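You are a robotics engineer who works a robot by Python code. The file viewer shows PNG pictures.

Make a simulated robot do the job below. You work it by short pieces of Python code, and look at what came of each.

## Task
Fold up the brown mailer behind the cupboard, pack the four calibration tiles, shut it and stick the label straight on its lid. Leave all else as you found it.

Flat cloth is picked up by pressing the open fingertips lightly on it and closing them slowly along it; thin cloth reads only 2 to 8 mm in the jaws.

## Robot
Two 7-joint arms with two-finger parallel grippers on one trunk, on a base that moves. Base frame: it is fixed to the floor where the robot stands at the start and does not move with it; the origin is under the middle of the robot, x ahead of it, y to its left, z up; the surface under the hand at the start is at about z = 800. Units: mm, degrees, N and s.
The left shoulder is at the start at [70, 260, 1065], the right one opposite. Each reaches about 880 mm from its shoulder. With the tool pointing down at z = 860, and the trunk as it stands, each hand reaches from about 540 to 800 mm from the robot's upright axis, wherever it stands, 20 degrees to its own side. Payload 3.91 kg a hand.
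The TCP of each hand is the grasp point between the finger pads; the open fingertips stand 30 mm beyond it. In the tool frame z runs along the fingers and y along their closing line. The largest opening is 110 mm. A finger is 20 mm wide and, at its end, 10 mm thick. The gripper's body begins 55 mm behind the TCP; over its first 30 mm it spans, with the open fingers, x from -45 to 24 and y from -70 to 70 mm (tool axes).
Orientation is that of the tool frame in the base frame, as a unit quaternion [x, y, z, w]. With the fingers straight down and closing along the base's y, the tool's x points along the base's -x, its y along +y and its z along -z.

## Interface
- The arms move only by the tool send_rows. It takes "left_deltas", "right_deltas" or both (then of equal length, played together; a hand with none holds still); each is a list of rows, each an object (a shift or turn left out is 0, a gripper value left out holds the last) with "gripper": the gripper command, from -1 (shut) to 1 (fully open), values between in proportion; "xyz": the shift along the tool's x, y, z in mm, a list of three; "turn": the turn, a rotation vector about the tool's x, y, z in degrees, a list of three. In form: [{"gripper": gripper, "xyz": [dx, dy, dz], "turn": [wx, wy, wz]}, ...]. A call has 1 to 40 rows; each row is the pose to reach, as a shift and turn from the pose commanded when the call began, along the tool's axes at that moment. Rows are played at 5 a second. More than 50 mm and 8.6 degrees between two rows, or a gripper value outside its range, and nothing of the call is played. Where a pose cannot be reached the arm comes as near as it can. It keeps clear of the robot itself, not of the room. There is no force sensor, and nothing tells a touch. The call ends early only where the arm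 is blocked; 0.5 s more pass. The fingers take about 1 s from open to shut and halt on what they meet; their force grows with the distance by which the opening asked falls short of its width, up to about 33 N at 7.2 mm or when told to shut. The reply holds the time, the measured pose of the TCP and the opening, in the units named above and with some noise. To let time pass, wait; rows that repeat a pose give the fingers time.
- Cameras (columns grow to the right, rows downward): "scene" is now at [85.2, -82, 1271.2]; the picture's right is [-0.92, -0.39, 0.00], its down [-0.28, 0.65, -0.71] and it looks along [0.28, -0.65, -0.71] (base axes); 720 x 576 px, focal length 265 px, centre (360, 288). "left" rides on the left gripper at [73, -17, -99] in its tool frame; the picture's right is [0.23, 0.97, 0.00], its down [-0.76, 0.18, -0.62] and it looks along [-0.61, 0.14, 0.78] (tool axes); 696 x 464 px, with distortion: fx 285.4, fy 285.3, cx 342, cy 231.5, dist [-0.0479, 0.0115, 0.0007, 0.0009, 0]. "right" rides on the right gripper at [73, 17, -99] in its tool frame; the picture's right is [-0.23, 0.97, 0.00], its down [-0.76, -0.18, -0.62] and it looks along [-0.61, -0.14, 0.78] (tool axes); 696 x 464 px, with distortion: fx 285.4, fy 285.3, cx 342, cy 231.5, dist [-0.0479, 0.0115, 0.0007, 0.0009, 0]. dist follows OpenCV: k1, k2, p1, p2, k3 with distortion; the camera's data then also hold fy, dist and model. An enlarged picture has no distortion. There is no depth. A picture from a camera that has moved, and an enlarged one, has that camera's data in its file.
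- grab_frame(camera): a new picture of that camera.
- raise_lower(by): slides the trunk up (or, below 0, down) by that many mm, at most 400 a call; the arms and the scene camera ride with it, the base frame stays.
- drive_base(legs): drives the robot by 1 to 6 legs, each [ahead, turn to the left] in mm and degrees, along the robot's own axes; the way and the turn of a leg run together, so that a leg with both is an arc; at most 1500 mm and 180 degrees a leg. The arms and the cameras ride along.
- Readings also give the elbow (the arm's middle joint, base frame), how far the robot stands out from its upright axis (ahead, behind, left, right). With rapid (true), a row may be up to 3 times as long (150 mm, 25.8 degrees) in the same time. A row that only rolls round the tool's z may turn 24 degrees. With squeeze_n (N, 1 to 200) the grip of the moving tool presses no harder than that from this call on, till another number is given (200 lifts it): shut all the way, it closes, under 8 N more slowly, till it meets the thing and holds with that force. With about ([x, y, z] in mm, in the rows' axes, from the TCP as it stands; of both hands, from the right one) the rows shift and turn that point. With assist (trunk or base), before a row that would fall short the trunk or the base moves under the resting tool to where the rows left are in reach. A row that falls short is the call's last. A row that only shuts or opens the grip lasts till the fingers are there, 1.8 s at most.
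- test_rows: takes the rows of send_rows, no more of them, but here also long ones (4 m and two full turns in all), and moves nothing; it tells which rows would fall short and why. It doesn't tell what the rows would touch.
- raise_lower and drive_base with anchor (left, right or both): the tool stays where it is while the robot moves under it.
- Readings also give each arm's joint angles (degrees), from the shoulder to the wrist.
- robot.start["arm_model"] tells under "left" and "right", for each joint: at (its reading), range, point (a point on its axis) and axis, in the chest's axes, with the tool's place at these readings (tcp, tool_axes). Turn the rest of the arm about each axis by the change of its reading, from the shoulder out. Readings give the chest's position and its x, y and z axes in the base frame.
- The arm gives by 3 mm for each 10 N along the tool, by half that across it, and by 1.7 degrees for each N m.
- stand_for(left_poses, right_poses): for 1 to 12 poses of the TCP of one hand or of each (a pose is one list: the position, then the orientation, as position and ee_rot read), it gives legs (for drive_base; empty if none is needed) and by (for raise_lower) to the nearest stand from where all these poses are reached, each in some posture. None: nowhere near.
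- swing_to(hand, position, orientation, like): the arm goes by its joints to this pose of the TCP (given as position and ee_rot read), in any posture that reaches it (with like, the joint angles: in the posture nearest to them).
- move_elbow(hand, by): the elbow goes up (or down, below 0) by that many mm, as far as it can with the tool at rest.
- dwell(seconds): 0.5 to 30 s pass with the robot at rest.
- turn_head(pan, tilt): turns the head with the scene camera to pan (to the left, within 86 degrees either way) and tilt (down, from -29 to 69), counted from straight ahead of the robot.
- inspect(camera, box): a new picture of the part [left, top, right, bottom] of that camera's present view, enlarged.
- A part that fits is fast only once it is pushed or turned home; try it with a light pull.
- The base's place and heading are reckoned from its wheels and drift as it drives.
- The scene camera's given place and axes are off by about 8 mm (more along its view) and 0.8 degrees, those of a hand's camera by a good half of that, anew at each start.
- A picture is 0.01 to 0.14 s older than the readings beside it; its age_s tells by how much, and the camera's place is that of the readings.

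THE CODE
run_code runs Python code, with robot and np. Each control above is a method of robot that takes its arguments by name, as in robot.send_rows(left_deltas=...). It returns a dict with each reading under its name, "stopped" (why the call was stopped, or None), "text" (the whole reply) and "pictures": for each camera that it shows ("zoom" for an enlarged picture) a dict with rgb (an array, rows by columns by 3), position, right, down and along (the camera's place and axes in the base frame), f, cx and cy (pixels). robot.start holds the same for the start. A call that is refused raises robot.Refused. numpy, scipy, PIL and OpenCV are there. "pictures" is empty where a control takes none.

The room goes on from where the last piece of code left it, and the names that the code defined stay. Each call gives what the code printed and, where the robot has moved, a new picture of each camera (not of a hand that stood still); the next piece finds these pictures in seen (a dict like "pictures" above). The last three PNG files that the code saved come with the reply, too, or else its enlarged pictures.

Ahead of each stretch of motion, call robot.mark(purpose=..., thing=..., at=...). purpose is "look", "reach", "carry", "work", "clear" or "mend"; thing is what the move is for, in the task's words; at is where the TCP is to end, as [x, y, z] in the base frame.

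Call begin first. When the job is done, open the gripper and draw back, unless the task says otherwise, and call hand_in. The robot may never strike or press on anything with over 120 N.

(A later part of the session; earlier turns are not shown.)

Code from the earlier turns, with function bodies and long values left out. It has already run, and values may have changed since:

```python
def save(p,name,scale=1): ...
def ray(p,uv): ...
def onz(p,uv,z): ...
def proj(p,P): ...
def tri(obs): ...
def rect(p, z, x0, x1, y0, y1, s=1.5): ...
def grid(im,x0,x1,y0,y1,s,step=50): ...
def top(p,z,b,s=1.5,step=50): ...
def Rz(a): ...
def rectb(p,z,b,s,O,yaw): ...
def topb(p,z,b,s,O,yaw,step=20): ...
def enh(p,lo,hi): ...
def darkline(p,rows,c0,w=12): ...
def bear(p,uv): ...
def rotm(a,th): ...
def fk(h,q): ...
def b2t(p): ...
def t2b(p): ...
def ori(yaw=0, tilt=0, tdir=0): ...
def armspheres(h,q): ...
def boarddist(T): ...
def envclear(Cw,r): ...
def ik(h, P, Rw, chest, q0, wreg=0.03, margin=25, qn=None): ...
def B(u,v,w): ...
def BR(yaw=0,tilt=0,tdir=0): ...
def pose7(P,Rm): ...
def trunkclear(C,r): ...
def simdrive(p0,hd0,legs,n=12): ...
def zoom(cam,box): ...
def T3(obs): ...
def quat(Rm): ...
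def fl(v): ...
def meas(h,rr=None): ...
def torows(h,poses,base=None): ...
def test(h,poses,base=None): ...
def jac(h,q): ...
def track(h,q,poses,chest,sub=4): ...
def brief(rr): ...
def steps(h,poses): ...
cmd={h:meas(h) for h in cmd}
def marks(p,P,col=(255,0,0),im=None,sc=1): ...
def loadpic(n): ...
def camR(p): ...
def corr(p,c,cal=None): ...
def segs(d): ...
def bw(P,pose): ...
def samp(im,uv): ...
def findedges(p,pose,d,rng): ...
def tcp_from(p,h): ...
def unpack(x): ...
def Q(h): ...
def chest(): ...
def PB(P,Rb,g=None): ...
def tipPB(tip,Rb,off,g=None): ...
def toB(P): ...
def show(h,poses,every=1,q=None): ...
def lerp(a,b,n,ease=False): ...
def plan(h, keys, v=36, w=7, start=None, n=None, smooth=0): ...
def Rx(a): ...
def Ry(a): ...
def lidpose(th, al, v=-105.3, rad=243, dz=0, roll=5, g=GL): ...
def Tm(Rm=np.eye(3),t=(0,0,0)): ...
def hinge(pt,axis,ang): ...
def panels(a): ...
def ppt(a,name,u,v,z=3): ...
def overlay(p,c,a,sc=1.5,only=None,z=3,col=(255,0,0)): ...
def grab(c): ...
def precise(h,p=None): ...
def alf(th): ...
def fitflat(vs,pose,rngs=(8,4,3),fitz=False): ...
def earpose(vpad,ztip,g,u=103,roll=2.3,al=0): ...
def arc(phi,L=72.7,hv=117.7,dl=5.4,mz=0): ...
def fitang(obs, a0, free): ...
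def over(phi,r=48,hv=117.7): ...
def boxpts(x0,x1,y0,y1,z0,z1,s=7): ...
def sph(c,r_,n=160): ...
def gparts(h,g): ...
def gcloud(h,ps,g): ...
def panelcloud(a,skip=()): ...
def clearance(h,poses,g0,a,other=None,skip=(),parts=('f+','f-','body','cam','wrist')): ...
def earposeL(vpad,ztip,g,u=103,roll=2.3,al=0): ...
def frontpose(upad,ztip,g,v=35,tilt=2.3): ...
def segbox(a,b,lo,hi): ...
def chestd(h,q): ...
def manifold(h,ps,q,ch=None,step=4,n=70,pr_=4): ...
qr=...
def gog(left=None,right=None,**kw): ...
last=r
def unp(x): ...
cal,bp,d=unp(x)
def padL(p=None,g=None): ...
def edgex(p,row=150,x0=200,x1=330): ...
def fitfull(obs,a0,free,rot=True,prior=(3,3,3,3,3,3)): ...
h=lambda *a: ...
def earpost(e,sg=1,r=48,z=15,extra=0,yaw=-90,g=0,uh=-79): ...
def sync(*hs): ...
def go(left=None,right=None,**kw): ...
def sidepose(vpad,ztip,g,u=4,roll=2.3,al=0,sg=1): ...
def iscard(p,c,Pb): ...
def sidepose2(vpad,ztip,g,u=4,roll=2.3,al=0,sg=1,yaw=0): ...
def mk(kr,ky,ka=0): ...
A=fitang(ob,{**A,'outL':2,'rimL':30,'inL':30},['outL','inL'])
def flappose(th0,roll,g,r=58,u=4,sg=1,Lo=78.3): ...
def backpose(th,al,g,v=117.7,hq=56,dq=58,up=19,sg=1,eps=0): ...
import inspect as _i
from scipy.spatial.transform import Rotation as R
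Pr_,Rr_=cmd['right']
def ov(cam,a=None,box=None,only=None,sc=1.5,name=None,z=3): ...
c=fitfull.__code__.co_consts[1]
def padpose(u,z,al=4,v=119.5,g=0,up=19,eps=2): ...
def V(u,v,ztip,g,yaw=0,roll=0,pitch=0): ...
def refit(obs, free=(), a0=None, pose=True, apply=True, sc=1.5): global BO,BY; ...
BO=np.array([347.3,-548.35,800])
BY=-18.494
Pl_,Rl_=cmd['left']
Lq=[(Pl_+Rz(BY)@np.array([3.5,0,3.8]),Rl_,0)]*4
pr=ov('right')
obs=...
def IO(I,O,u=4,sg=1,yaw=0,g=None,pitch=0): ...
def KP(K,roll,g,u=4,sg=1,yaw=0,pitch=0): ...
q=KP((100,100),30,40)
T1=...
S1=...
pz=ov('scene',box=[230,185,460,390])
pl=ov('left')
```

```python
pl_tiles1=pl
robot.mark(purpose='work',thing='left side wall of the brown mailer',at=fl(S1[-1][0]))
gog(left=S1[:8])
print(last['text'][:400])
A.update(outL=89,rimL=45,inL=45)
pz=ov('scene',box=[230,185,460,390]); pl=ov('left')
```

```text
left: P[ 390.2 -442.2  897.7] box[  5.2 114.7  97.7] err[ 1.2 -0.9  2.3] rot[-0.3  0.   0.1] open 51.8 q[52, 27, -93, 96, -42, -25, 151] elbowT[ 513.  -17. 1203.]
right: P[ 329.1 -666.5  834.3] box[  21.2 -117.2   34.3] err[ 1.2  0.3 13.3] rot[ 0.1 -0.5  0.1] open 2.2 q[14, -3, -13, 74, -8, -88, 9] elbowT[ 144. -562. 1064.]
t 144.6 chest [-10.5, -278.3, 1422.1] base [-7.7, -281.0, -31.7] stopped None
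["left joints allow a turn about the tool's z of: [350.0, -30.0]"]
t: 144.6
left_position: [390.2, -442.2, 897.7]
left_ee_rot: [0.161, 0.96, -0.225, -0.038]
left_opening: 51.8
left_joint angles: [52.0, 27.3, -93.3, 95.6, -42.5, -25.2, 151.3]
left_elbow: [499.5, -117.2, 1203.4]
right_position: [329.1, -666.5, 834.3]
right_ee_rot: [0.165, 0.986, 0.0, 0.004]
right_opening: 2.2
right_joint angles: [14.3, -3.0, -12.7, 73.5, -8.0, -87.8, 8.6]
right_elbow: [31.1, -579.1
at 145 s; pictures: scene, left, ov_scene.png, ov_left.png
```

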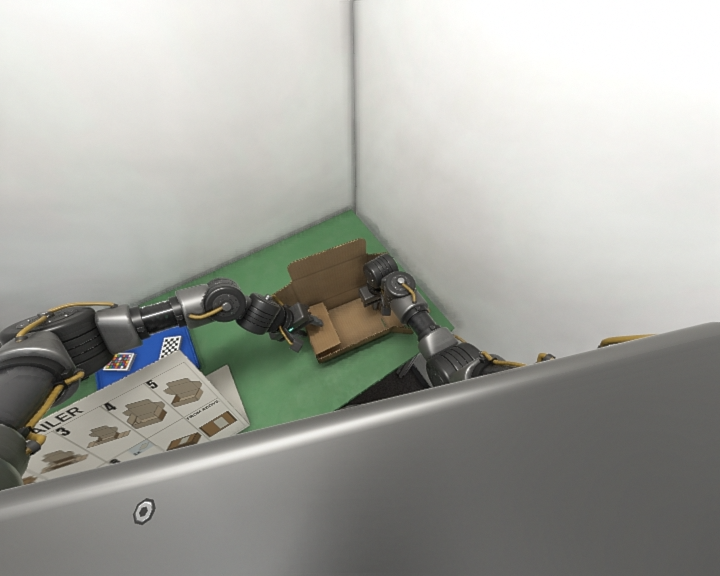

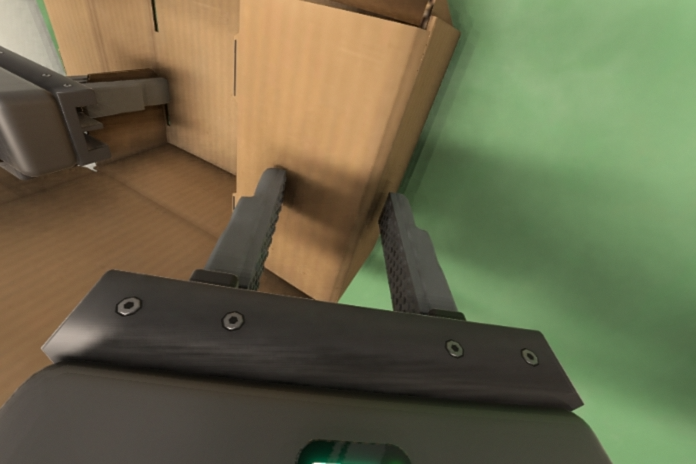

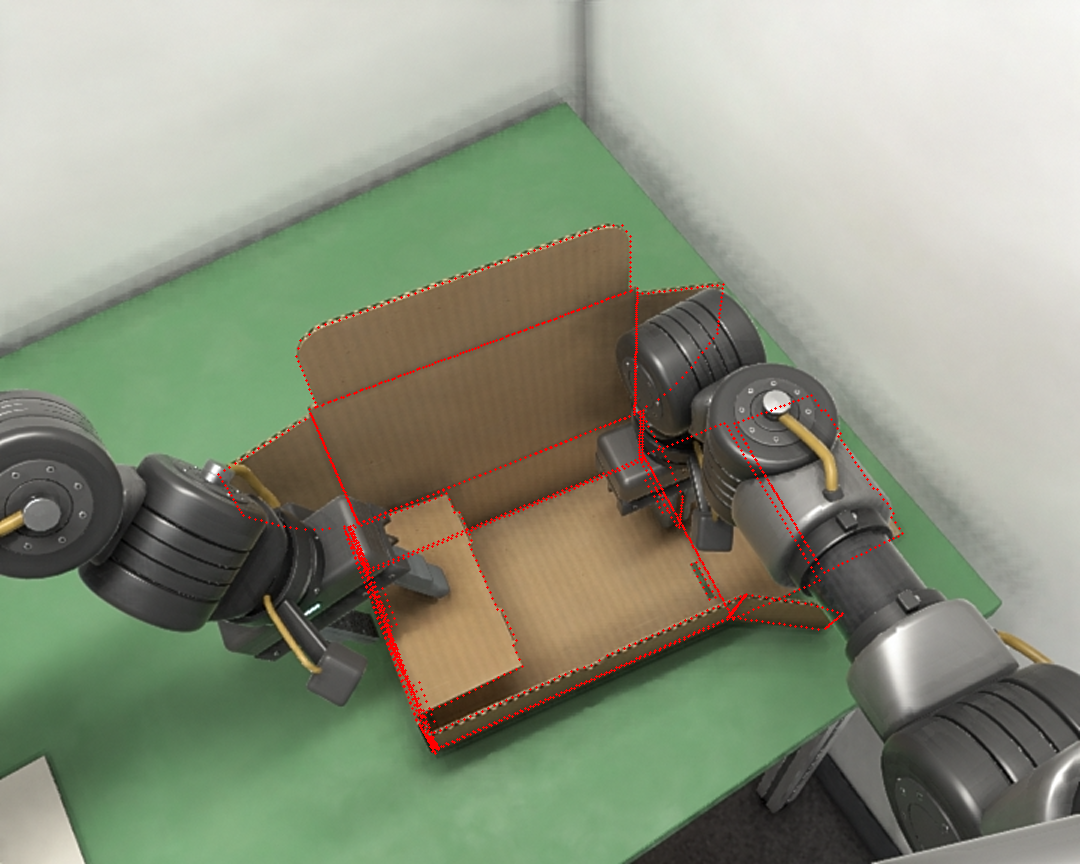

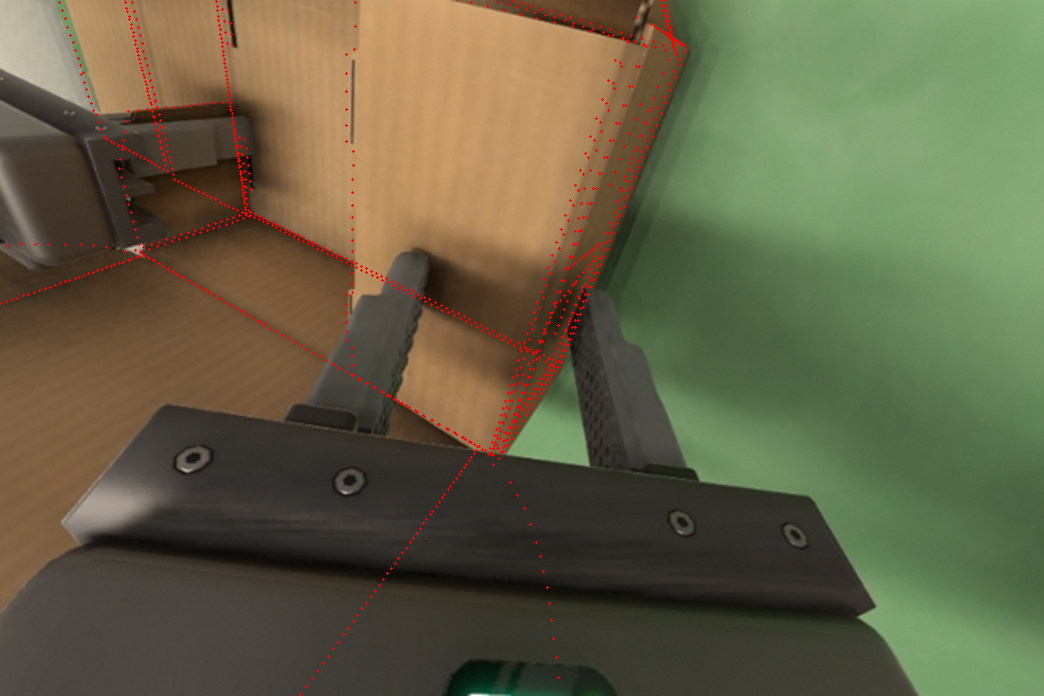

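```python
S2=[IO((79,63),(123.5,46)),IO((84,47),(123,37)),IO((94,34),(122.6,30)),IO((104,28),(122.4,27)),IO((112.6,26),(122.4,26),g=0),IO((112.6,26),(122.4,26),g=0)]
gog(left=S2)
print(last['text'])
A.update(outL=90,rimL=90,inL=90)
pz=ov('scene',box=[280,255,410,375]); pl=ov('left'); pr=ov('right')
```

```text
left: P[ 390.9 -439.8  866.1] box[  5.1 117.2  66.1] err[ 1.1 -0.3 10.1] rot[ 0.  -0.2 -0.2] open 8.6 q[55, 9, -96, 78, -71, -31, 167] elbowT[ 504. -134. 1203.]
right: P[ 329.1 -666.7  834.2] box[  21.2 -117.4   34.2] err[ 1.3  0.1 13.2] rot[ 0.1 -0.5  0.1] open 2.2 q[14, -3, -13, 73, -8, -88, 9] elbowT[ 150. -562. 1062.]
t 146.8 chest [-11.4, -276.8, 1421.1] base [-7.7, -281.0, -31.7] stopped None
["left joints allow a turn about the tool's z of: [360.0, -20.0]"]
t: 146.8
left_position: [390.9, -439.8, 866.1]
left_ee_rot: [0.168, 0.986, 0.0, 0.002]
left_opening: 8.6
left_joint angles: [55.3, 9.4, -95.5, 77.6, -70.6, -30.7, 166.8]
left_elbow: [468.1, -230.3, 1203.0]
right_position: [329.1, -666.7, 834.2]
right_ee_rot: [0.165, 0.986, 0.0, 0.004]
right_opening: 2.2
right_joint angles: [14.4, -3.0, -12.7, 73.1, -8.0, -87.5, 8.6]
right_elbow: [36.6, -580.7, 1062.3]
left joints allow a turn about the tool's z of: [360.0, -20.0]
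trunk travel left (down, up): [-931.0, 9.0]
robot x, y, heading: [-7.7, -281.0, -31.7]
stands out: [537.0, 284.0, 362.0, 323.0]
chest position: [-11.4, -276.8, 1421.1]
chest axes: [[0.8519, -0.5237, 0.0043], [0.5237, 0.8519, -0.0012], [-0.003, 0.0033, 1.0]]
head pan, tilt: [-12.0, 60.1]
at 147 s; pictures: scene, left, ov_scene.png, ov_left.png, ov_right.png
```

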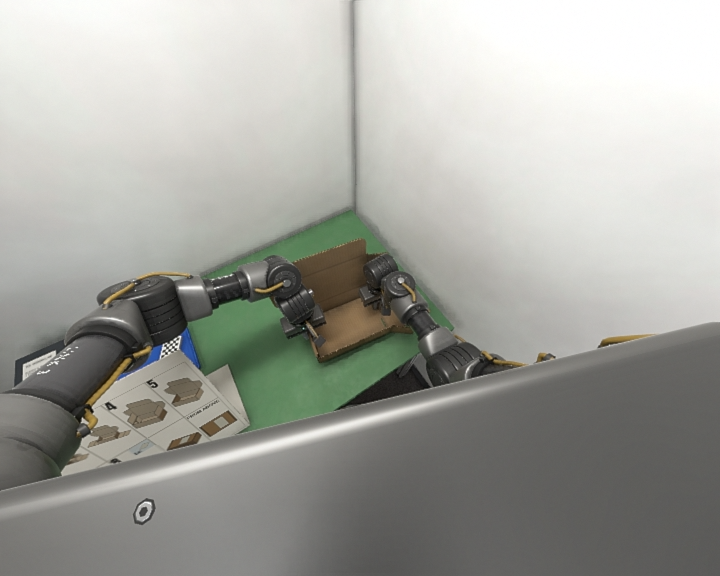

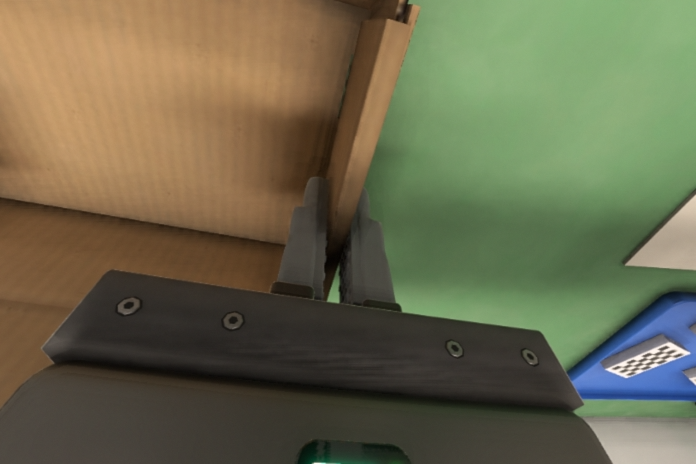

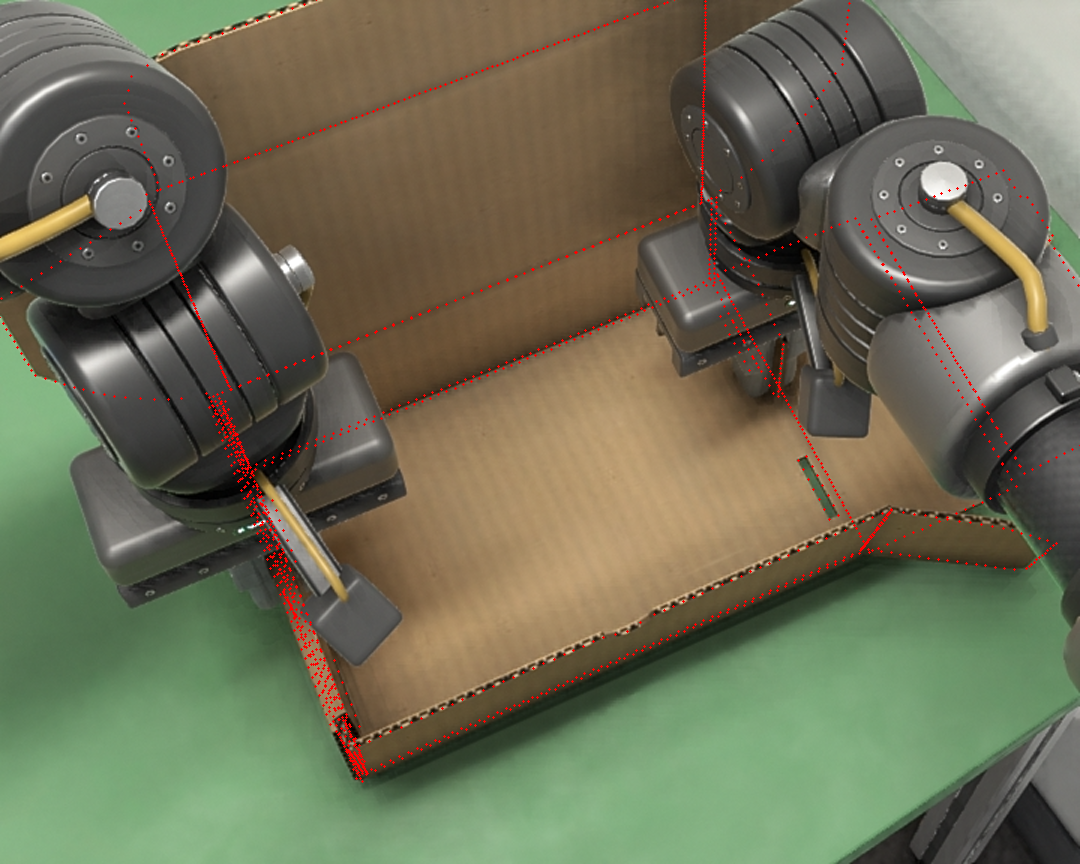

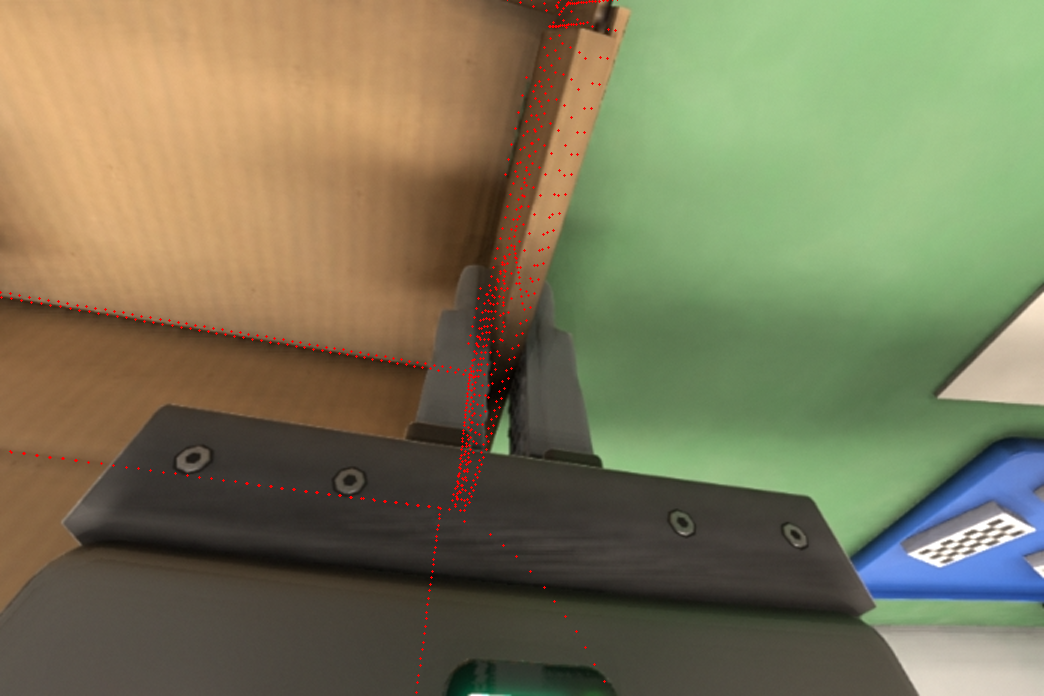

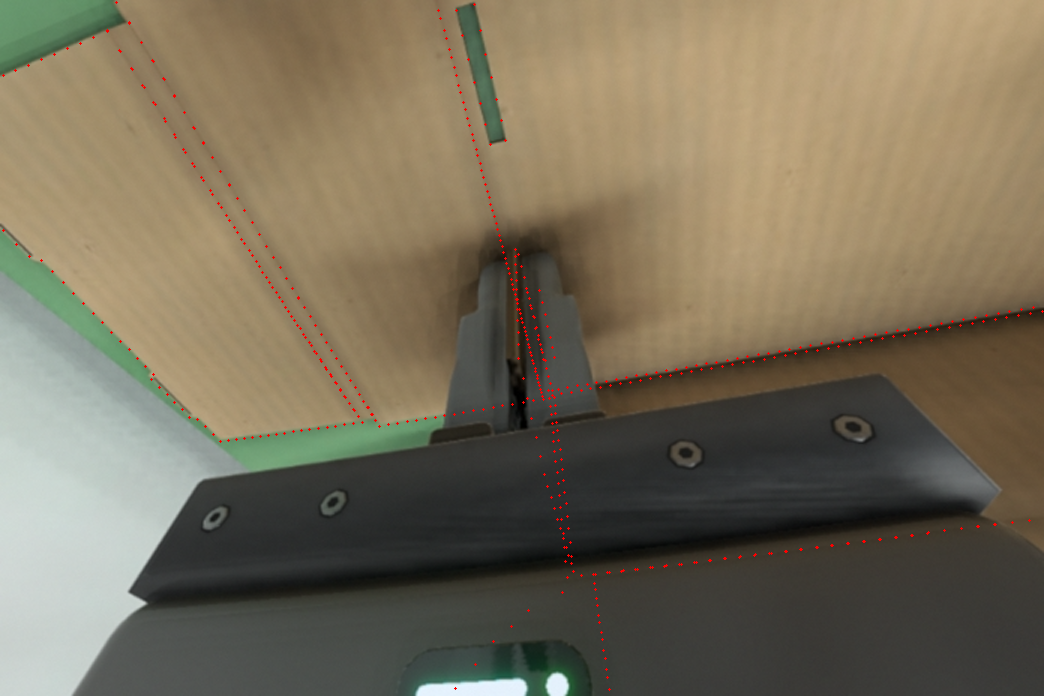

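```python
z1=zoom('left',[300,0,450,100]); save(z1,'a.png',1.5)
z2=zoom('left',[270,60,420,200]); save(z2,'b.png',1.2)
z3=zoom('scene',[300,325,345,370]); save(z3,'c.png',1.2)
```

```text
at 147 s; pictures: a.png, b.png, c.png
```

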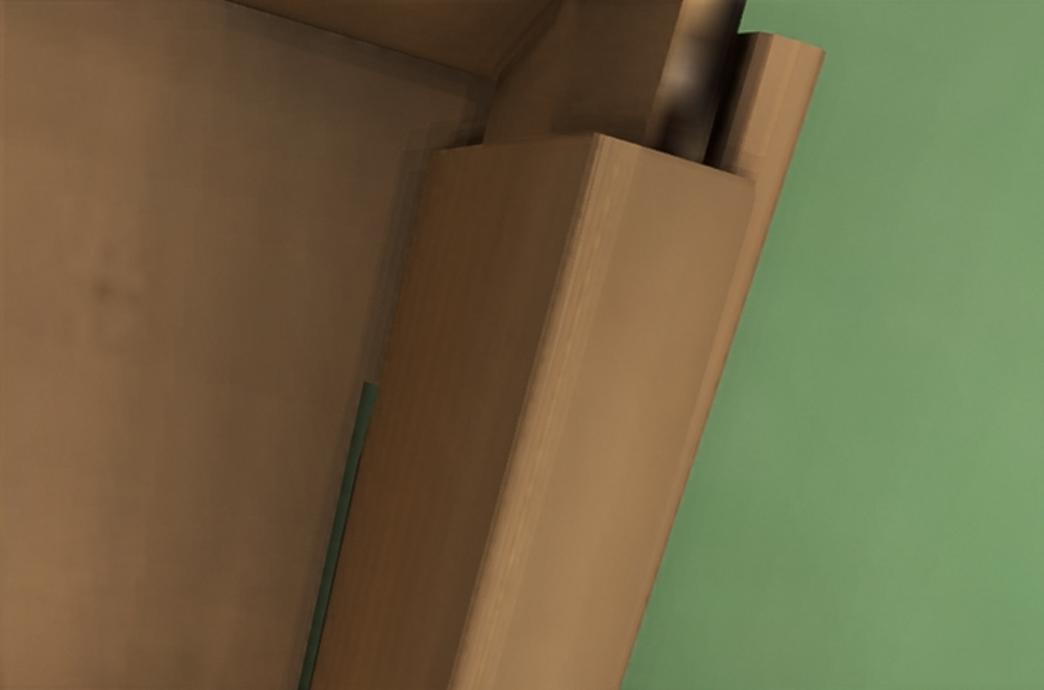

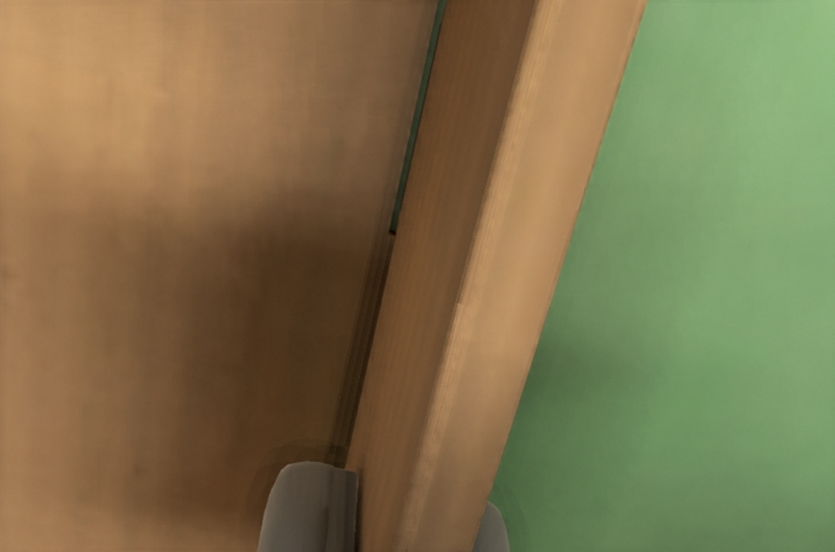

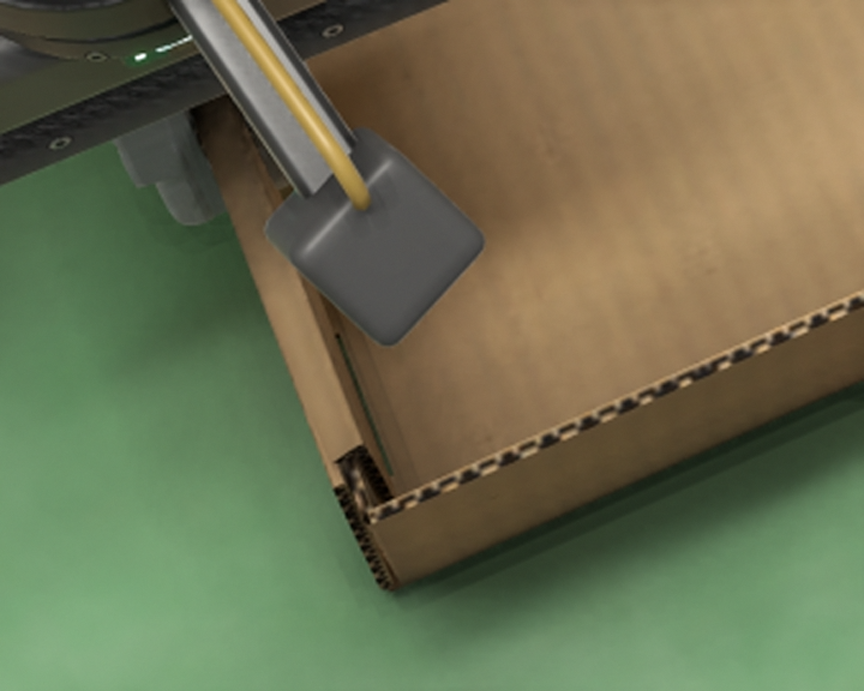

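```python
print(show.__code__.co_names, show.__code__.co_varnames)
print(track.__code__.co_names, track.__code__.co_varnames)
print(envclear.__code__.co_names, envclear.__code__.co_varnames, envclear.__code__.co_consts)
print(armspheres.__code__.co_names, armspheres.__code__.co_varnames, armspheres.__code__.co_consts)
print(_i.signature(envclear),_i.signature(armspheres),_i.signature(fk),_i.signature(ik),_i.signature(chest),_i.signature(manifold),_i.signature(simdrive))
am=robot.start['arm_model']
for hh in ('left','right'):
    print(hh,am[hh] if not isinstance(am[hh],dict) else {k:v for k,v in am[hh].items()})
print(chest(), b2t(BO))
r=track('right',Q('right'),[cmd['right']],chest()); print(r)
```

```text
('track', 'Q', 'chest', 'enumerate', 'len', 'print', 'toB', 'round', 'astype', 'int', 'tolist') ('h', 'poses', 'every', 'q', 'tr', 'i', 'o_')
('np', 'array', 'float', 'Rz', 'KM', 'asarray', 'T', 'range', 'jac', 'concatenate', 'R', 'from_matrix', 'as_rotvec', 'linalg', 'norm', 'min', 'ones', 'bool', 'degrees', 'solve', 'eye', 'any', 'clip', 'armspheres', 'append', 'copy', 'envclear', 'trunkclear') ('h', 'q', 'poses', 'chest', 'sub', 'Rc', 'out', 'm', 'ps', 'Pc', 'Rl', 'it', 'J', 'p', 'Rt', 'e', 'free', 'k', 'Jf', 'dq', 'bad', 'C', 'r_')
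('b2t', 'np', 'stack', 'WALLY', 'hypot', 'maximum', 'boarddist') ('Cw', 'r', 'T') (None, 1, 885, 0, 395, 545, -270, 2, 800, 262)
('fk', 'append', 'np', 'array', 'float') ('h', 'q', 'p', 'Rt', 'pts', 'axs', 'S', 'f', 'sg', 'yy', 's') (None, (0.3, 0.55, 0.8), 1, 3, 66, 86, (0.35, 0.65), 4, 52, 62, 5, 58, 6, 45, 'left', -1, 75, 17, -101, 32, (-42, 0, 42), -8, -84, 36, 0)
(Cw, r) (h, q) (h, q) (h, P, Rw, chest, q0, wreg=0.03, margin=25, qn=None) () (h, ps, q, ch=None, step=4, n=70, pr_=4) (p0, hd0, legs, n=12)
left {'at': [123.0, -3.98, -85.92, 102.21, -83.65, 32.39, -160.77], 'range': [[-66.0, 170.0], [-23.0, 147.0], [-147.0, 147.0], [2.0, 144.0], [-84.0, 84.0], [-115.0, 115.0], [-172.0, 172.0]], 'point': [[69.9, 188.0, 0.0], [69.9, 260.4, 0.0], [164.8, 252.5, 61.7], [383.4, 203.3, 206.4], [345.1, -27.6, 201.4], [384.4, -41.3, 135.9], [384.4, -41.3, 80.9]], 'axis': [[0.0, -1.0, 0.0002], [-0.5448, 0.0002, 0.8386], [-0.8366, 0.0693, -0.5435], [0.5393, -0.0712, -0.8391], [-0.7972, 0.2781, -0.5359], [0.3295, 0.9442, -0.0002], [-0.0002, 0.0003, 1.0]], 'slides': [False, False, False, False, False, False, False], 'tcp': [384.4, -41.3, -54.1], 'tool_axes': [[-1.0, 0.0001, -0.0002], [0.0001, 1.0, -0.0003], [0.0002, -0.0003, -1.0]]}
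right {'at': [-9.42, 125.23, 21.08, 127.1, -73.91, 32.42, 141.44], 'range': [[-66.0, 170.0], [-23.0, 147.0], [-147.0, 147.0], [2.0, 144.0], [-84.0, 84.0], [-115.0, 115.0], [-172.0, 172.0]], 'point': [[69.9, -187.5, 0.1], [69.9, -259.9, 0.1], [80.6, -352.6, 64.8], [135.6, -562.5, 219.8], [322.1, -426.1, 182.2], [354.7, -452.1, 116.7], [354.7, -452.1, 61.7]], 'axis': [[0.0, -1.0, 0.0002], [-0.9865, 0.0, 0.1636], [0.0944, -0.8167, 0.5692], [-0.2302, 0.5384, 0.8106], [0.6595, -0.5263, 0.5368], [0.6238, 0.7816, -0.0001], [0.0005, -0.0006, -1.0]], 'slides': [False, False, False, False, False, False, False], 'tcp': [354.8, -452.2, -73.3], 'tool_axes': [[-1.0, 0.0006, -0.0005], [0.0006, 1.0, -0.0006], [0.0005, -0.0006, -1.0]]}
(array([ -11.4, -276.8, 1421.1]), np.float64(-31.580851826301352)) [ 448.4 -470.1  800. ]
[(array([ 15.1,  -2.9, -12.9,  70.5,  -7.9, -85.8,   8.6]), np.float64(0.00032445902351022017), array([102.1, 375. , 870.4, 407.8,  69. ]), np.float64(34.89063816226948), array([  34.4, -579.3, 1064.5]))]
at 147 s; pictures: none, as the robot has not moved
```

```python
def withbox(Ob,Yb):
    class C:
        def __enter__(s):
            global BO,BY
            s.o=(BO.copy(),BY); BO=np.array(Ob,float); BY=Yb
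        def __exit__(s,*a):
            global BO,BY
            BO,BY=s.o
    return C()
def seq(h,keys,q=None,start=None,ch=None,verbose=True,names=None):
    q=Q(h) if q is None else q; ch=chest() if ch is None else ch
    cur=(cmd[h][0],cmd[h][1],0) if start is None else start
    out=[]
    for i,k in enumerate(keys):
        d=np.linalg.norm(k[0]-cur[0]); an=np.degrees(np.linalg.norm(R.from_matrix(cur[1].T@k[1]).as_rotvec()))
        n=int(max(1,d/40,an/8))+1
        ps=[]
        for j in range(1,n+1):
            f=j/n
            ps.append((cur[0]+(k[0]-cur[0])*f,cur[1]@R.from_rotvec(R.from_matrix(cur[1].T@k[1]).as_rotvec()*f).as_matrix(),0))
        tr=track(h,q,ps,ch,sub=2); q=tr[-1][0]; cur=k
        e=max(t[1] for t in tr); cl=np.min([t[2] for t in tr],axis=0); tk=min(t[3] for t in tr)
        out.append((q,e,cl,tk))
        if verbose: print(h[0],(names[i] if names else i),q.round().astype(int).tolist(),'e',round(e,1),'wall',int(cl[0]),'back',int(cl[1]),'cup',int(cl[2]),'board',int(cl[3]),'table',int(cl[4]),'trunk',int(tk))
    return out
def tuckpose(lam,t,g=0,v=0,w=12,yaw=90,back=88):
    # lid direction: angle from +u; back+lam
    H=np.array([76.5+75.5*np.cos(np.radians(back)),1.4+75.5*np.sin(np.radians(back))])
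    a=np.radians(back+lam); C=H+150*np.array([np.cos(a),np.sin(a)]); b=a+np.radians(t)
    tip=C+w*np.array([np.cos(b),np.sin(b)])
    return V(tip[0],v,tip[1],g,yaw=yaw,pitch=-(np.degrees(b)-90))
def keysR():
    return dict(fe0=V(-135,-150,15,0,pitch=-8),fe1=V(-58,-70,15,0),hi=V(0,-130,95,0,pitch=-8),be=V(58,-70,15,0,pitch=-24),lift=V(4,-232,-2,0),pin=V(4,-215,30,0,roll=25),over=V(4,-245,128,0,pitch=-8),
      st=IO((102,110),(167,78),sg=-1),end=IO((112.6,26),(122.4,26),sg=-1),df0=V(100,-160,140,0,roll=15,pitch=-5),df1=V(20,-120,140,0,pitch=-20),df2=V(55,-60,140,0,pitch=-25),tk0=tuckpose(0,0,v=-40),tk1=tuckpose(0,50,v=-40),tk2=tuckpose(-10,105,v=-40))
def keysL():
    return dict(hold=V(4,117,26,0),strad=V(4,73,0,0),up=V(4,73,100,0,yaw=-20),tk=tuckpose(0,0,v=50,yaw=-90),df0=V(100,160,140,0,yaw=-90,roll=-15),df1=V(20,120,140,0,yaw=-90,pitch=-20),df2=V(55,60,140,0,yaw=-90,pitch=-25),lid=V(-20,40,80,0,yaw=-90))
for X,Y,yw in ((448,-390,-8),(520,-385,-12),(580,-380,-15)):
    print('---',X,Y,yw)
    with withbox(t2b(np.array([X,Y,800.])),yw-11.3):
        k=keysR(); seq('right',list(k.values()),names=list(k))
        k=keysL(); seq('left',list(k.values()),names=list(k))
```

```text
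--- 448 -390 -8
r fe0 [-11, 9, -28, 108, -3, -85, 21] e 0.0 wall 114 back 412 cup 836 board 346 table 73 trunk 22
r fe1 [4, -3, -34, 89, -2, -94, 24] e 0.0 wall 125 back 446 cup 769 board 266 table 93 trunk -1
r hi [7, -2, -24, 100, -4, -100, 16] e 0.0 wall 141 back 421 cup 791 board 287 table 119 trunk 4
r be [13, 2, -47, 80, 6, -68, 30] e 0.0 wall 110 back 386 cup 779 board 279 table 72 trunk 24
r lift [11, -1, -6, 78, -19, -89, 13] e 0.0 wall 70 back 392 cup 811 board 310 table 76 trunk 34
r pin [18, -17, 36, 77, -30, -101, -11] e 0.0 wall 16 back 410 cup 811 board 393 table 78 trunk 1
r over [9, -11, 10, 105, -33, -107, 10] e 0.0 wall 32 back 423 cup 799 board 391 table 112 trunk -23
r st [12, -23, 17, 92, -3, -108, -20] e 0.0 wall 74 back 407 cup 756 board 361 table 141 trunk -33
r end [11, -5, -25, 82, 1, -94, 12] e 0.0 wall 119 back 391 cup 770 board 322 table 104 trunk -43
r df0 [23, -16, 5, 84, -3, -104, -9] e 0.1 wall 95 back 325 cup 815 board 343 table 129 trunk 0
r df1 [8, 3, -32, 109, -3, -95, 22] e 0.0 wall 112 back 358 cup 810 board 323 table 204 trunk -8
r df2 [16, 4, -46, 102, -1, -90, 36] e 0.0 wall 97 back 389 cup 768 board 264 table 195 trunk 45
r tk0 [29, -15, -31, 86, 8, -114, -75] e 20.9 wall 120 back 273 cup 767 board 265 table 202 trunk -8
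r tk1 [46, 16, -86, 114, -3, -88, -9] e 21.5 wall -22 back 304 cup 754 board 279 table 205 trunk 5
r tk2 [69, -12, -147, 90, -36, -113, 88] e 0.1 wall -27 back 395 cup 749 board 267 table 139 trunk 59
l hold [53, 21, -97, 89, -68, -33, 165] e 0.0 wall 376 back 290 cup 362 board 46 table 104 trunk 92
l strad [52, 14, -97, 78, -65, -33, 162] e 0.0 wall 373 back 297 cup 385 board 31 table 78 trunk 85
l up [62, 16, -96, 96, -79, -28, 162] e 0.0 wall 373 back 268 cup 395 board 51 table 111 trunk 92
l tk [82, 14, -95, 93, -83, -6, 91] e 0.0 wall 352 back 230 cup 397 board 108 table 193 trunk 106
l df0 [67, 39, -95, 99, -58, -14, 65] e 0.1 wall 399 back 225 cup 258 board 59 table 215 trunk 128
l df1 [71, 15, -113, 116, -84, -47, 119] e 0.0 wall 413 back 248 cup 273 board 27 table 196 trunk 112
l df2 [71, 7, -112, 104, -83, -47, 116] e 0.0 wall 355 back 252 cup 406 board 85 table 189 trunk 97
l lid [64, 9, -106, 93, -71, -26, 96] e 0.1 wall 352 back 261 cup 409 board 102 table 158 trunk 92
--- 520 -385 -12
r fe0 [-2, 5, -33, 99, 1, -87, 24] e 0.0 wall 120 back 406 cup 819 board 318 table 75 trunk 19
r fe1 [13, -9, -33, 75, 1, -90, 24] e 0.0 wall 137 back 378 cup 760 board 261 table 93 trunk -5
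r hi [16, -5, -26, 87, -1, -96, 20] e 0.0 wall 142 back 355 cup 783 board 282 table 119 trunk 4
r be [21, -6, -44, 64, 7, -63, 29] e 0.1 wall 135 back 316 cup 775 board 280 table 72 trunk 20
r lift [20, -2, -10, 65, -14, -85, 16] e 0.0 wall 78 back 324 cup 806 board 313 table 76 trunk 25
r pin [24, -14, 30, 65, -28, -93, -1] e 0.0 wall 24 back 355 cup 839 board 406 table 78 trunk 13
r over [16, -7, 2, 94, -28, -104, 18] e 0.0 wall 41 back 366 cup 828 board 402 table 112 trunk 12
r st [20, -23, 19, 80, -12, -102, -7] e 0.0 wall 82 back 347 cup 772 board 354 table 141 trunk -9
r end [21, -9, -23, 66, -2, -89, 19] e 0.0 wall 126 back 327 cup 787 board 327 table 104 trunk -2
r df0 [32, -15, 7, 68, -10, -97, 3] e 0.0 wall 97 back 264 cup 833 board 349 table 129 trunk 10
r df1 [16, -1, -32, 97, -4, -93, 29] e 0.0 wall 117 back 295 cup 817 board 314 table 202 trunk 8
r df2 [24, -2, -45, 87, 0, -86, 37] e 0.0 wall 115 back 318 cup 764 board 265 table 195 trunk 28
r tk0 [41, -23, -13, 64, -18, -113, -56] e 0.0 wall 131 back 207 cup 764 board 264 table 206 trunk 0
r tk1 [45, 10, -76, 100, -9, -84, -10] e 0.1 wall 15 back 222 cup 742 board 263 table 224 trunk 4
r tk2 [70, -17, -147, 76, -34, -101, 87] e 0.1 wall -4 back 325 cup 735 board 236 table 139 trunk 55
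l hold [58, 21, -97, 75, -64, -24, 149] e 0.0 wall 364 back 244 cup 369 board 54 table 104 trunk 90
l strad [56, 13, -98, 65, -61, -23, 146] e 0.0 wall 376 back 249 cup 391 board 54 table 78 trunk 89
l up [66, 17, -97, 84, -73, -21, 143] e 0.0 wall 377 back 254 cup 394 board 76 table 111 trunk 98
l tk [86, 12, -103, 76, -77, 2, 72] e 0.0 wall 351 back 192 cup 395 board 136 table 193 trunk 113
l df0 [74, 34, -103, 79, -54, 1, 52] e 0.0 wall 396 back 152 cup 298 board 136 table 215 trunk 126
l df1 [73, 25, -109, 106, -68, -42, 88] e 0.0 wall 447 back 185 cup 295 board 54 table 196 trunk 131
l df2 [73, 16, -108, 96, -68, -44, 87] e 0.0 wall 386 back 239 cup 387 board 86 table 189 trunk 114
l lid [67, 12, -105, 83, -68, -20, 78] e 0.1 wall 366 back 246 cup 399 board 120 table 158 trunk 101
--- 580 -380 -15
r fe0 [5, 1, -34, 89, 3, -86, 26] e 0.0 wall 132 back 398 cup 806 board 302 table 77 trunk 15
r fe1 [22, -14, -30, 59, 3, -85, 25] e 0.1 wall 150 back 321 cup 753 board 256 table 93 trunk 3
r hi [24, -9, -26, 74, 1, -92, 22] e 0.0 wall 148 back 299 cup 776 board 278 table 119 trunk 7
r be [31, -13, -39, 44, 8, -56, 30] e 0.0 wall 149 back 257 cup 772 board 279 table 72 trunk 6
r lift [29, -4, -13, 50, -12, -79, 19] e 0.0 wall 86 back 267 cup 802 board 311 table 76 trunk 12
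r pin [30, -11, 25, 52, -29, -85, 7] e 0.0 wall 33 back 308 cup 869 board 424 table 78 trunk 23
r over [23, -6, -4, 84, -25, -100, 25] e 0.0 wall 49 back 318 cup 852 board 415 table 112 trunk 18
r st [28, -21, 21, 66, -26, -95, 11] e 0.0 wall 91 back 295 cup 801 board 365 table 141 trunk 0
r end [32, -12, -22, 47, -10, -81, 29] e 0.0 wall 129 back 273 cup 815 board 321 table 104 trunk 4
r df0 [42, -13, 6, 50, -20, -87, 18] e 0.0 wall 93 back 213 cup 839 board 345 table 129 trunk 15
r df1 [24, -4, -32, 84, -12, -89, 39] e 0.0 wall 122 back 242 cup 811 board 313 table 205 trunk 16
r df2 [32, -7, -43, 72, -6, -81, 45] e 0.0 wall 124 back 260 cup 761 board 265 table 195 trunk 20
r tk0 [64, -22, -9, 23, -43, -91, -28] e 0.1 wall 137 back 150 cup 761 board 275 table 206 trunk 13
r tk1 [52, 3, -75, 85, -31, -78, 12] e 0.1 wall 42 back 165 cup 732 board 250 table 243 trunk 29
r tk2 [68, -23, -147, 59, -46, -88, 97] e 4.7 wall 29 back 267 cup 702 board 201 table 143 trunk 43
l hold [61, 18, -98, 60, -61, -15, 135] e 0.0 wall 354 back 191 cup 391 board 55 table 104 trunk 87
l strad [59, 9, -100, 48, -58, -13, 133] e 0.0 wall 380 back 197 cup 398 board 70 table 78 trunk 86
l up [69, 16, -100, 71, -69, -14, 129] e 0.0 wall 381 back 202 cup 396 board 92 table 111 trunk 97
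l tk [89, 8, -112, 58, -72, 13, 58] e 0.1 wall 346 back 131 cup 398 board 148 table 193 trunk 108
l df0 [78, 25, -112, 56, -52, 16, 42] e 0.0 wall 391 back 84 cup 355 board 193 table 215 trunk 118
l df1 [77, 27, -113, 96, -56, -33, 71] e 0.0 wall 456 back 118 cup 323 board 98 table 196 trunk 138
l df2 [76, 18, -112, 87, -55, -36, 71] e 0.0 wall 392 back 212 cup 373 board 121 table 189 trunk 121
l lid [71, 11, -110, 72, -62, -11, 67] e 0.1 wall 373 back 218 cup 397 board 143 table 158 trunk 104
at 147 s; pictures: none, as the robot has not moved
```

```python
def rotstart(h,dh):
    c=np.array([-7.7,-281,0]); P_,R_=cmd[h][:2]
    return (c+Rz(dh)@(P_-c),Rz(dh)@R_,0)
for dh,X,Y,yw in ((10,540,-380,-5),(16,540,-380,-3)):
    print('---',dh,X,Y,yw)
    ch=(chest()[0],chest()[1]+dh)
    with withbox(t2b(np.array([X,Y,800.])),yw-11.3):
        k=keysR(); seq('right',list(k.values()),names=list(k),ch=ch,start=rotstart('right',dh))
        k=keysL(); seq('left',list(k.values()),names=list(k),ch=ch,start=rotstart('left',dh))
```

```text
--- 10 540 -380 -5
r fe0 [-6, 4, -17, 101, -4, -86, 16] e 0.0 wall 128 back 373 cup 832 board 329 table 77 trunk 24
r fe1 [11, -5, -23, 79, -2, -91, 20] e 0.0 wall 137 back 350 cup 762 board 266 table 93 trunk 8
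r hi [15, -3, -14, 90, -4, -97, 14] e 0.0 wall 146 back 324 cup 783 board 286 table 119 trunk 17
r be [18, -1, -33, 69, 5, -64, 23] e 0.1 wall 136 back 292 cup 768 board 282 table 72 trunk 34
r lift [20, 1, -1, 64, -16, -85, 11] e 0.0 wall 79 back 296 cup 800 board 315 table 76 trunk 37
r pin [27, -9, 38, 62, -29, -95, -6] e 0.0 wall 24 back 305 cup 848 board 392 table 78 trunk 29
r over [17, -5, 13, 94, -30, -103, 12] e 0.0 wall 40 back 316 cup 830 board 384 table 112 trunk 23
r st [25, -20, 35, 79, -26, -105, -3] e 0.0 wall 82 back 303 cup 772 board 329 table 141 trunk 2
r end [20, -5, -12, 69, -17, -90, 25] e 0.0 wall 128 back 293 cup 786 board 329 table 104 trunk 7
r df0 [34, -11, 19, 67, -24, -98, 8] e 0.1 wall 103 back 224 cup 830 board 349 table 129 trunk 23
r df1 [14, -1, -14, 99, -23, -93, 31] e 0.0 wall 132 back 259 cup 815 board 314 table 185 trunk 17
r df2 [21, 2, -31, 91, -17, -86, 43] e 0.0 wall 118 back 296 cup 758 board 263 table 188 trunk 41
r tk0 [40, -15, -14, 71, -5, -115, -71] e 2.4 wall 137 back 181 cup 758 board 262 table 193 trunk 4
r tk1 [39, 18, -70, 105, 6, -81, -29] e 0.1 wall 10 back 196 cup 749 board 264 table 207 trunk 16
r tk2 [56, 0, -147, 63, 84, -66, -24] e 28.4 wall -13 back 295 cup 744 board 242 table 120 trunk 60
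l hold [59, 8, -98, 61, -64, -21, 146] e 0.1 wall 417 back 245 cup 365 board 53 table 104 trunk 81
l strad [57, -1, -100, 46, -61, -18, 141] e 0.0 wall 383 back 248 cup 377 board 59 table 78 trunk 61
l up [67, 5, -98, 69, -72, -17, 138] e 0.0 wall 383 back 249 cup 377 board 75 table 111 trunk 72
l tk [88, -3, -108, 57, -74, 10, 67] e 0.0 wall 365 back 175 cup 378 board 130 table 193 trunk 90
l df0 [76, 21, -107, 68, -53, 5, 54] e 0.0 wall 413 back 151 cup 297 board 126 table 215 trunk 101
l df1 [76, 12, -111, 96, -66, -36, 87] e 0.0 wall 452 back 183 cup 293 board 49 table 196 trunk 110
l df2 [75, 3, -111, 83, -64, -37, 84] e 0.0 wall 394 back 259 cup 371 board 81 table 189 trunk 93
l lid [69, -1, -108, 68, -66, -13, 75] e 0.1 wall 372 back 265 cup 381 board 117 table 158 trunk 78
--- 16 540 -380 -3
r fe0 [-10, 3, -8, 104, -5, -86, 12] e 0.0 wall 134 back 343 cup 796 board 301 table 75 trunk 26
r fe1 [8, -3, -17, 85, -3, -93, 18] e 0.0 wall 139 back 348 cup 764 board 268 table 93 trunk 14
r hi [11, -1, -8, 95, -5, -98, 11] e 0.0 wall 150 back 321 cup 785 board 288 table 119 trunk 22
r be [14, 2, -27, 75, 4, -65, 22] e 0.1 wall 135 back 291 cup 768 board 284 table 72 trunk 43
r lift [17, 3, 7, 69, -17, -86, 9] e 0.0 wall 79 back 294 cup 800 board 316 table 76 trunk 48
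r pin [26, -7, 46, 67, -29, -98, -10] e 0.0 wall 24 back 296 cup 834 board 372 table 78 trunk 33
r over [16, -5, 22, 97, -31, -105, 7] e 0.0 wall 39 back 306 cup 817 board 364 table 112 trunk 27
r st [24, -19, 42, 83, -26, -108, -7] e 0.0 wall 82 back 295 cup 759 board 309 table 141 trunk 5
r end [17, -2, -5, 75, -20, -92, 24] e 0.0 wall 127 back 289 cup 772 board 326 table 104 trunk 10
r df0 [32, -9, 26, 73, -25, -102, 5] e 0.1 wall 108 back 217 cup 816 board 346 table 129 trunk 26
r df1 [10, -1, -5, 104, -26, -94, 29] e 0.0 wall 135 back 254 cup 801 board 315 table 178 trunk 20
r df2 [17, 4, -23, 97, -21, -87, 43] e 0.0 wall 120 back 295 cup 757 board 262 table 178 trunk 48
r tk0 [36, -5, -25, 81, 25, -115, -90] e 19.5 wall 144 back 188 cup 748 board 262 table 183 trunk 5
r tk1 [37, 25, -67, 111, -1, -82, -21] e 4.1 wall -5 back 197 cup 752 board 265 table 195 trunk 20
r tk2 [72, -2, -147, 87, -38, -108, 95] e 0.1 wall -23 back 300 cup 741 board 241 table 139 trunk 82
l hold [60, 0, -99, 52, -64, -18, 142] e 0.0 wall 428 back 252 cup 340 board 43 table 104 trunk 67
l strad [57, -12, -102, 32, -60, -13, 135] e 0.1 wall 384 back 256 cup 375 board 71 table 78 trunk 41
l up [68, -4, -100, 60, -72, -15, 134] e 0.0 wall 383 back 256 cup 372 board 83 table 111 trunk 55
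l tk [88, -14, -113, 45, -73, 16, 62] e 0.1 wall 363 back 176 cup 373 board 132 table 193 trunk 72
l df0 [77, 12, -109, 61, -53, 8, 53] e 0.0 wall 413 back 157 cup 307 board 119 table 215 trunk 84
l df1 [77, 5, -113, 90, -64, -33, 86] e 0.0 wall 452 back 188 cup 300 board 47 table 196 trunk 97
l df2 [76, -4, -113, 77, -62, -34, 82] e 0.0 wall 393 back 261 cup 364 board 80 table 189 trunk 80
l lid [69, -10, -111, 59, -65, -9, 71] e 0.1 wall 372 back 267 cup 375 board 116 table 158 trunk 63
at 147 s; pictures: none, as the robot has not moved
```

```python
def static(h,dh,q=None,chpos=None):
    ch=(chest()[0] if chpos is None else chpos,chest()[1]+dh)
    C,r_=armspheres(h,Q(h) if q is None else q)
    Cw=ch[0]+C@Rz(ch[1]).T
    return np.round(envclear(Cw,r_))
for dh in (0,3,6,10): print(dh,static('left',dh),static('right',dh))
# slide first
Pl_=np.array(last['left_position']);Pr_=np.array(last['right_position'])
d=Rz(BY)@np.array([68.,15,0])
ql=seq('left',[(Pl_+d,cmd['left'][1],0)])[-1][0]; qr=seq('right',[(Pr_+d,cmd['right'][1],0)])[-1][0]
for dh in (0,3,6,10): print(dh,static('left',dh,ql),static('right',dh,qr))
c=np.array([-7.7,-281,0]); print(b2t(c+Rz(10)@(BO+d-c)))
```

```text
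Traceback (most recent call last):
  File "code112", line 6, in <module>
    for dh in (0,3,6,10): print(dh,static('left',dh),static('right',dh))
                                   ~~~~~~^^^^^^^^^^^
  File "code112", line 3, in static
    C,r_=armspheres(h,Q(h) if q is None else q)
    ^^^^
ValueError: too many values to unpack (expected 2)
at 147 s; pictures: none, as the robot has not moved
```

```python
o_=armspheres('left',Q('left')); print([np.shape(x) for x in o_])
def static(h,dh,q=None,chpos=None):
    ch=(chest()[0] if chpos is None else chpos,chest()[1]+dh)
    o_=armspheres(h,Q(h) if q is None else q); C,r_=o_[0],o_[1]
    Cw=ch[0]+C@Rz(ch[1]).T
    e=np.array(envclear(Cw,r_)); 
    return np.round(e if e.ndim==1 else e.min(axis=0 if e.shape[1]==5 else 1))
for dh in (0,3,6,10): print(dh,static('left',dh),static('right',dh))
Pl_=np.array(last['left_position']);Pr_=np.array(last['right_position'])
d=Rz(BY)@np.array([68.,15,0])
ql=seq('left',[(Pl_+d,cmd['left'][1],0)])[-1][0]; qr=seq('right',[(Pr_+d,cmd['right'][1],0)])[-1][0]
for dh in (0,3,6,10): print(dh,static('left',dh,ql),static('right',dh,qr))
c=np.array([-7.7,-281,0]); print(b2t(c+Rz(10)@(BO+d-c)))
```

```text
[(13, 3), (13,), (3,), (3, 3)]
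0 [338. 299. 406.  51. 112.] [103. 377. 869. 406.  78.]
3 [360. 307. 393.  49. 112.] [125. 362. 863. 385.  78.]
6 [383. 311. 381.  48. 112.] [137. 347. 856. 365.  78.]
10 [414. 310. 363.  49. 112.] [146. 329. 829. 336.  78.]
l 0 [59, 10, -95, 66, -67, -23, 155] e 0.0 wall 339 back 254 cup 406 board 60 table 109 trunk 84
r 0 [27, -6, -14, 53, -6, -81, 9] e 0.0 wall 104 back 304 cup 872 board 409 table 75 trunk 25
0 [342. 255. 407.  73. 114.] [108. 304. 874. 414.  82.]
3 [368. 252. 394.  70. 114.] [129. 289. 864. 392.  82.]
6 [395. 251. 382.  69. 114.] [140. 275. 849. 370.  82.]
10 [430. 251. 363.  68. 114.] [155. 258. 813. 340.  82.]
[ 543.2 -380.1  800. ]
at 147 s; pictures: none, as the robot has not moved
```

```python
Pl_=np.array(last['left_position']);Pr_=np.array(last['right_position'])
Pl0=np.array([cmd['left'][0][0],cmd['left'][0][1],Pl_[2]-0.5]); Pr0=np.array([cmd['right'][0][0],cmd['right'][0][1],Pr_[2]+0.3])
fs=[0,0.2,0.6,0.9,1]
robot.mark(purpose='carry',thing='brown mailer, clear of the wall',at=fl(c+Rz(10)@(Pl0+d-c)))
gog(left=[(Pl0+d*f,cmd['left'][1],0) for f in fs],right=[(Pr0+d*f,cmd['right'][1],0) for f in fs])
BO=BO+d
pr=ov('right')
```

```text
left: P[ 459.1 -451.   866.1] box[ 73.2 129.1  66.1] err[ 1.2 -3.4  0.5] rot[ 0.2  0.4 -0.3] open 8.2 q[58, 10, -94, 66, -68, -24, 155] elbowT[ 517. -133. 1220.]
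right: P[ 396.7 -675.3  833.9] box[  87.9 -103.3   33.9] err[-0.  -0.9 -0.6] rot[-0.2 -0.2 -0.2] open 2.2 q[26, -6, -14, 56, -6, -82, 10] elbowT[ 217. -570. 1098.]
t 148.7 chest [-6.4, -280.9, 1420.4] base [-7.7, -281.0, -31.7] stopped None
["left joints allow a turn about the tool's z of: [360.0, -170.0]", "right joints allow a turn about the tool's z of: [60.0, -320.0]"]
at 149 s; pictures: scene, right, left, ov_right.png
```

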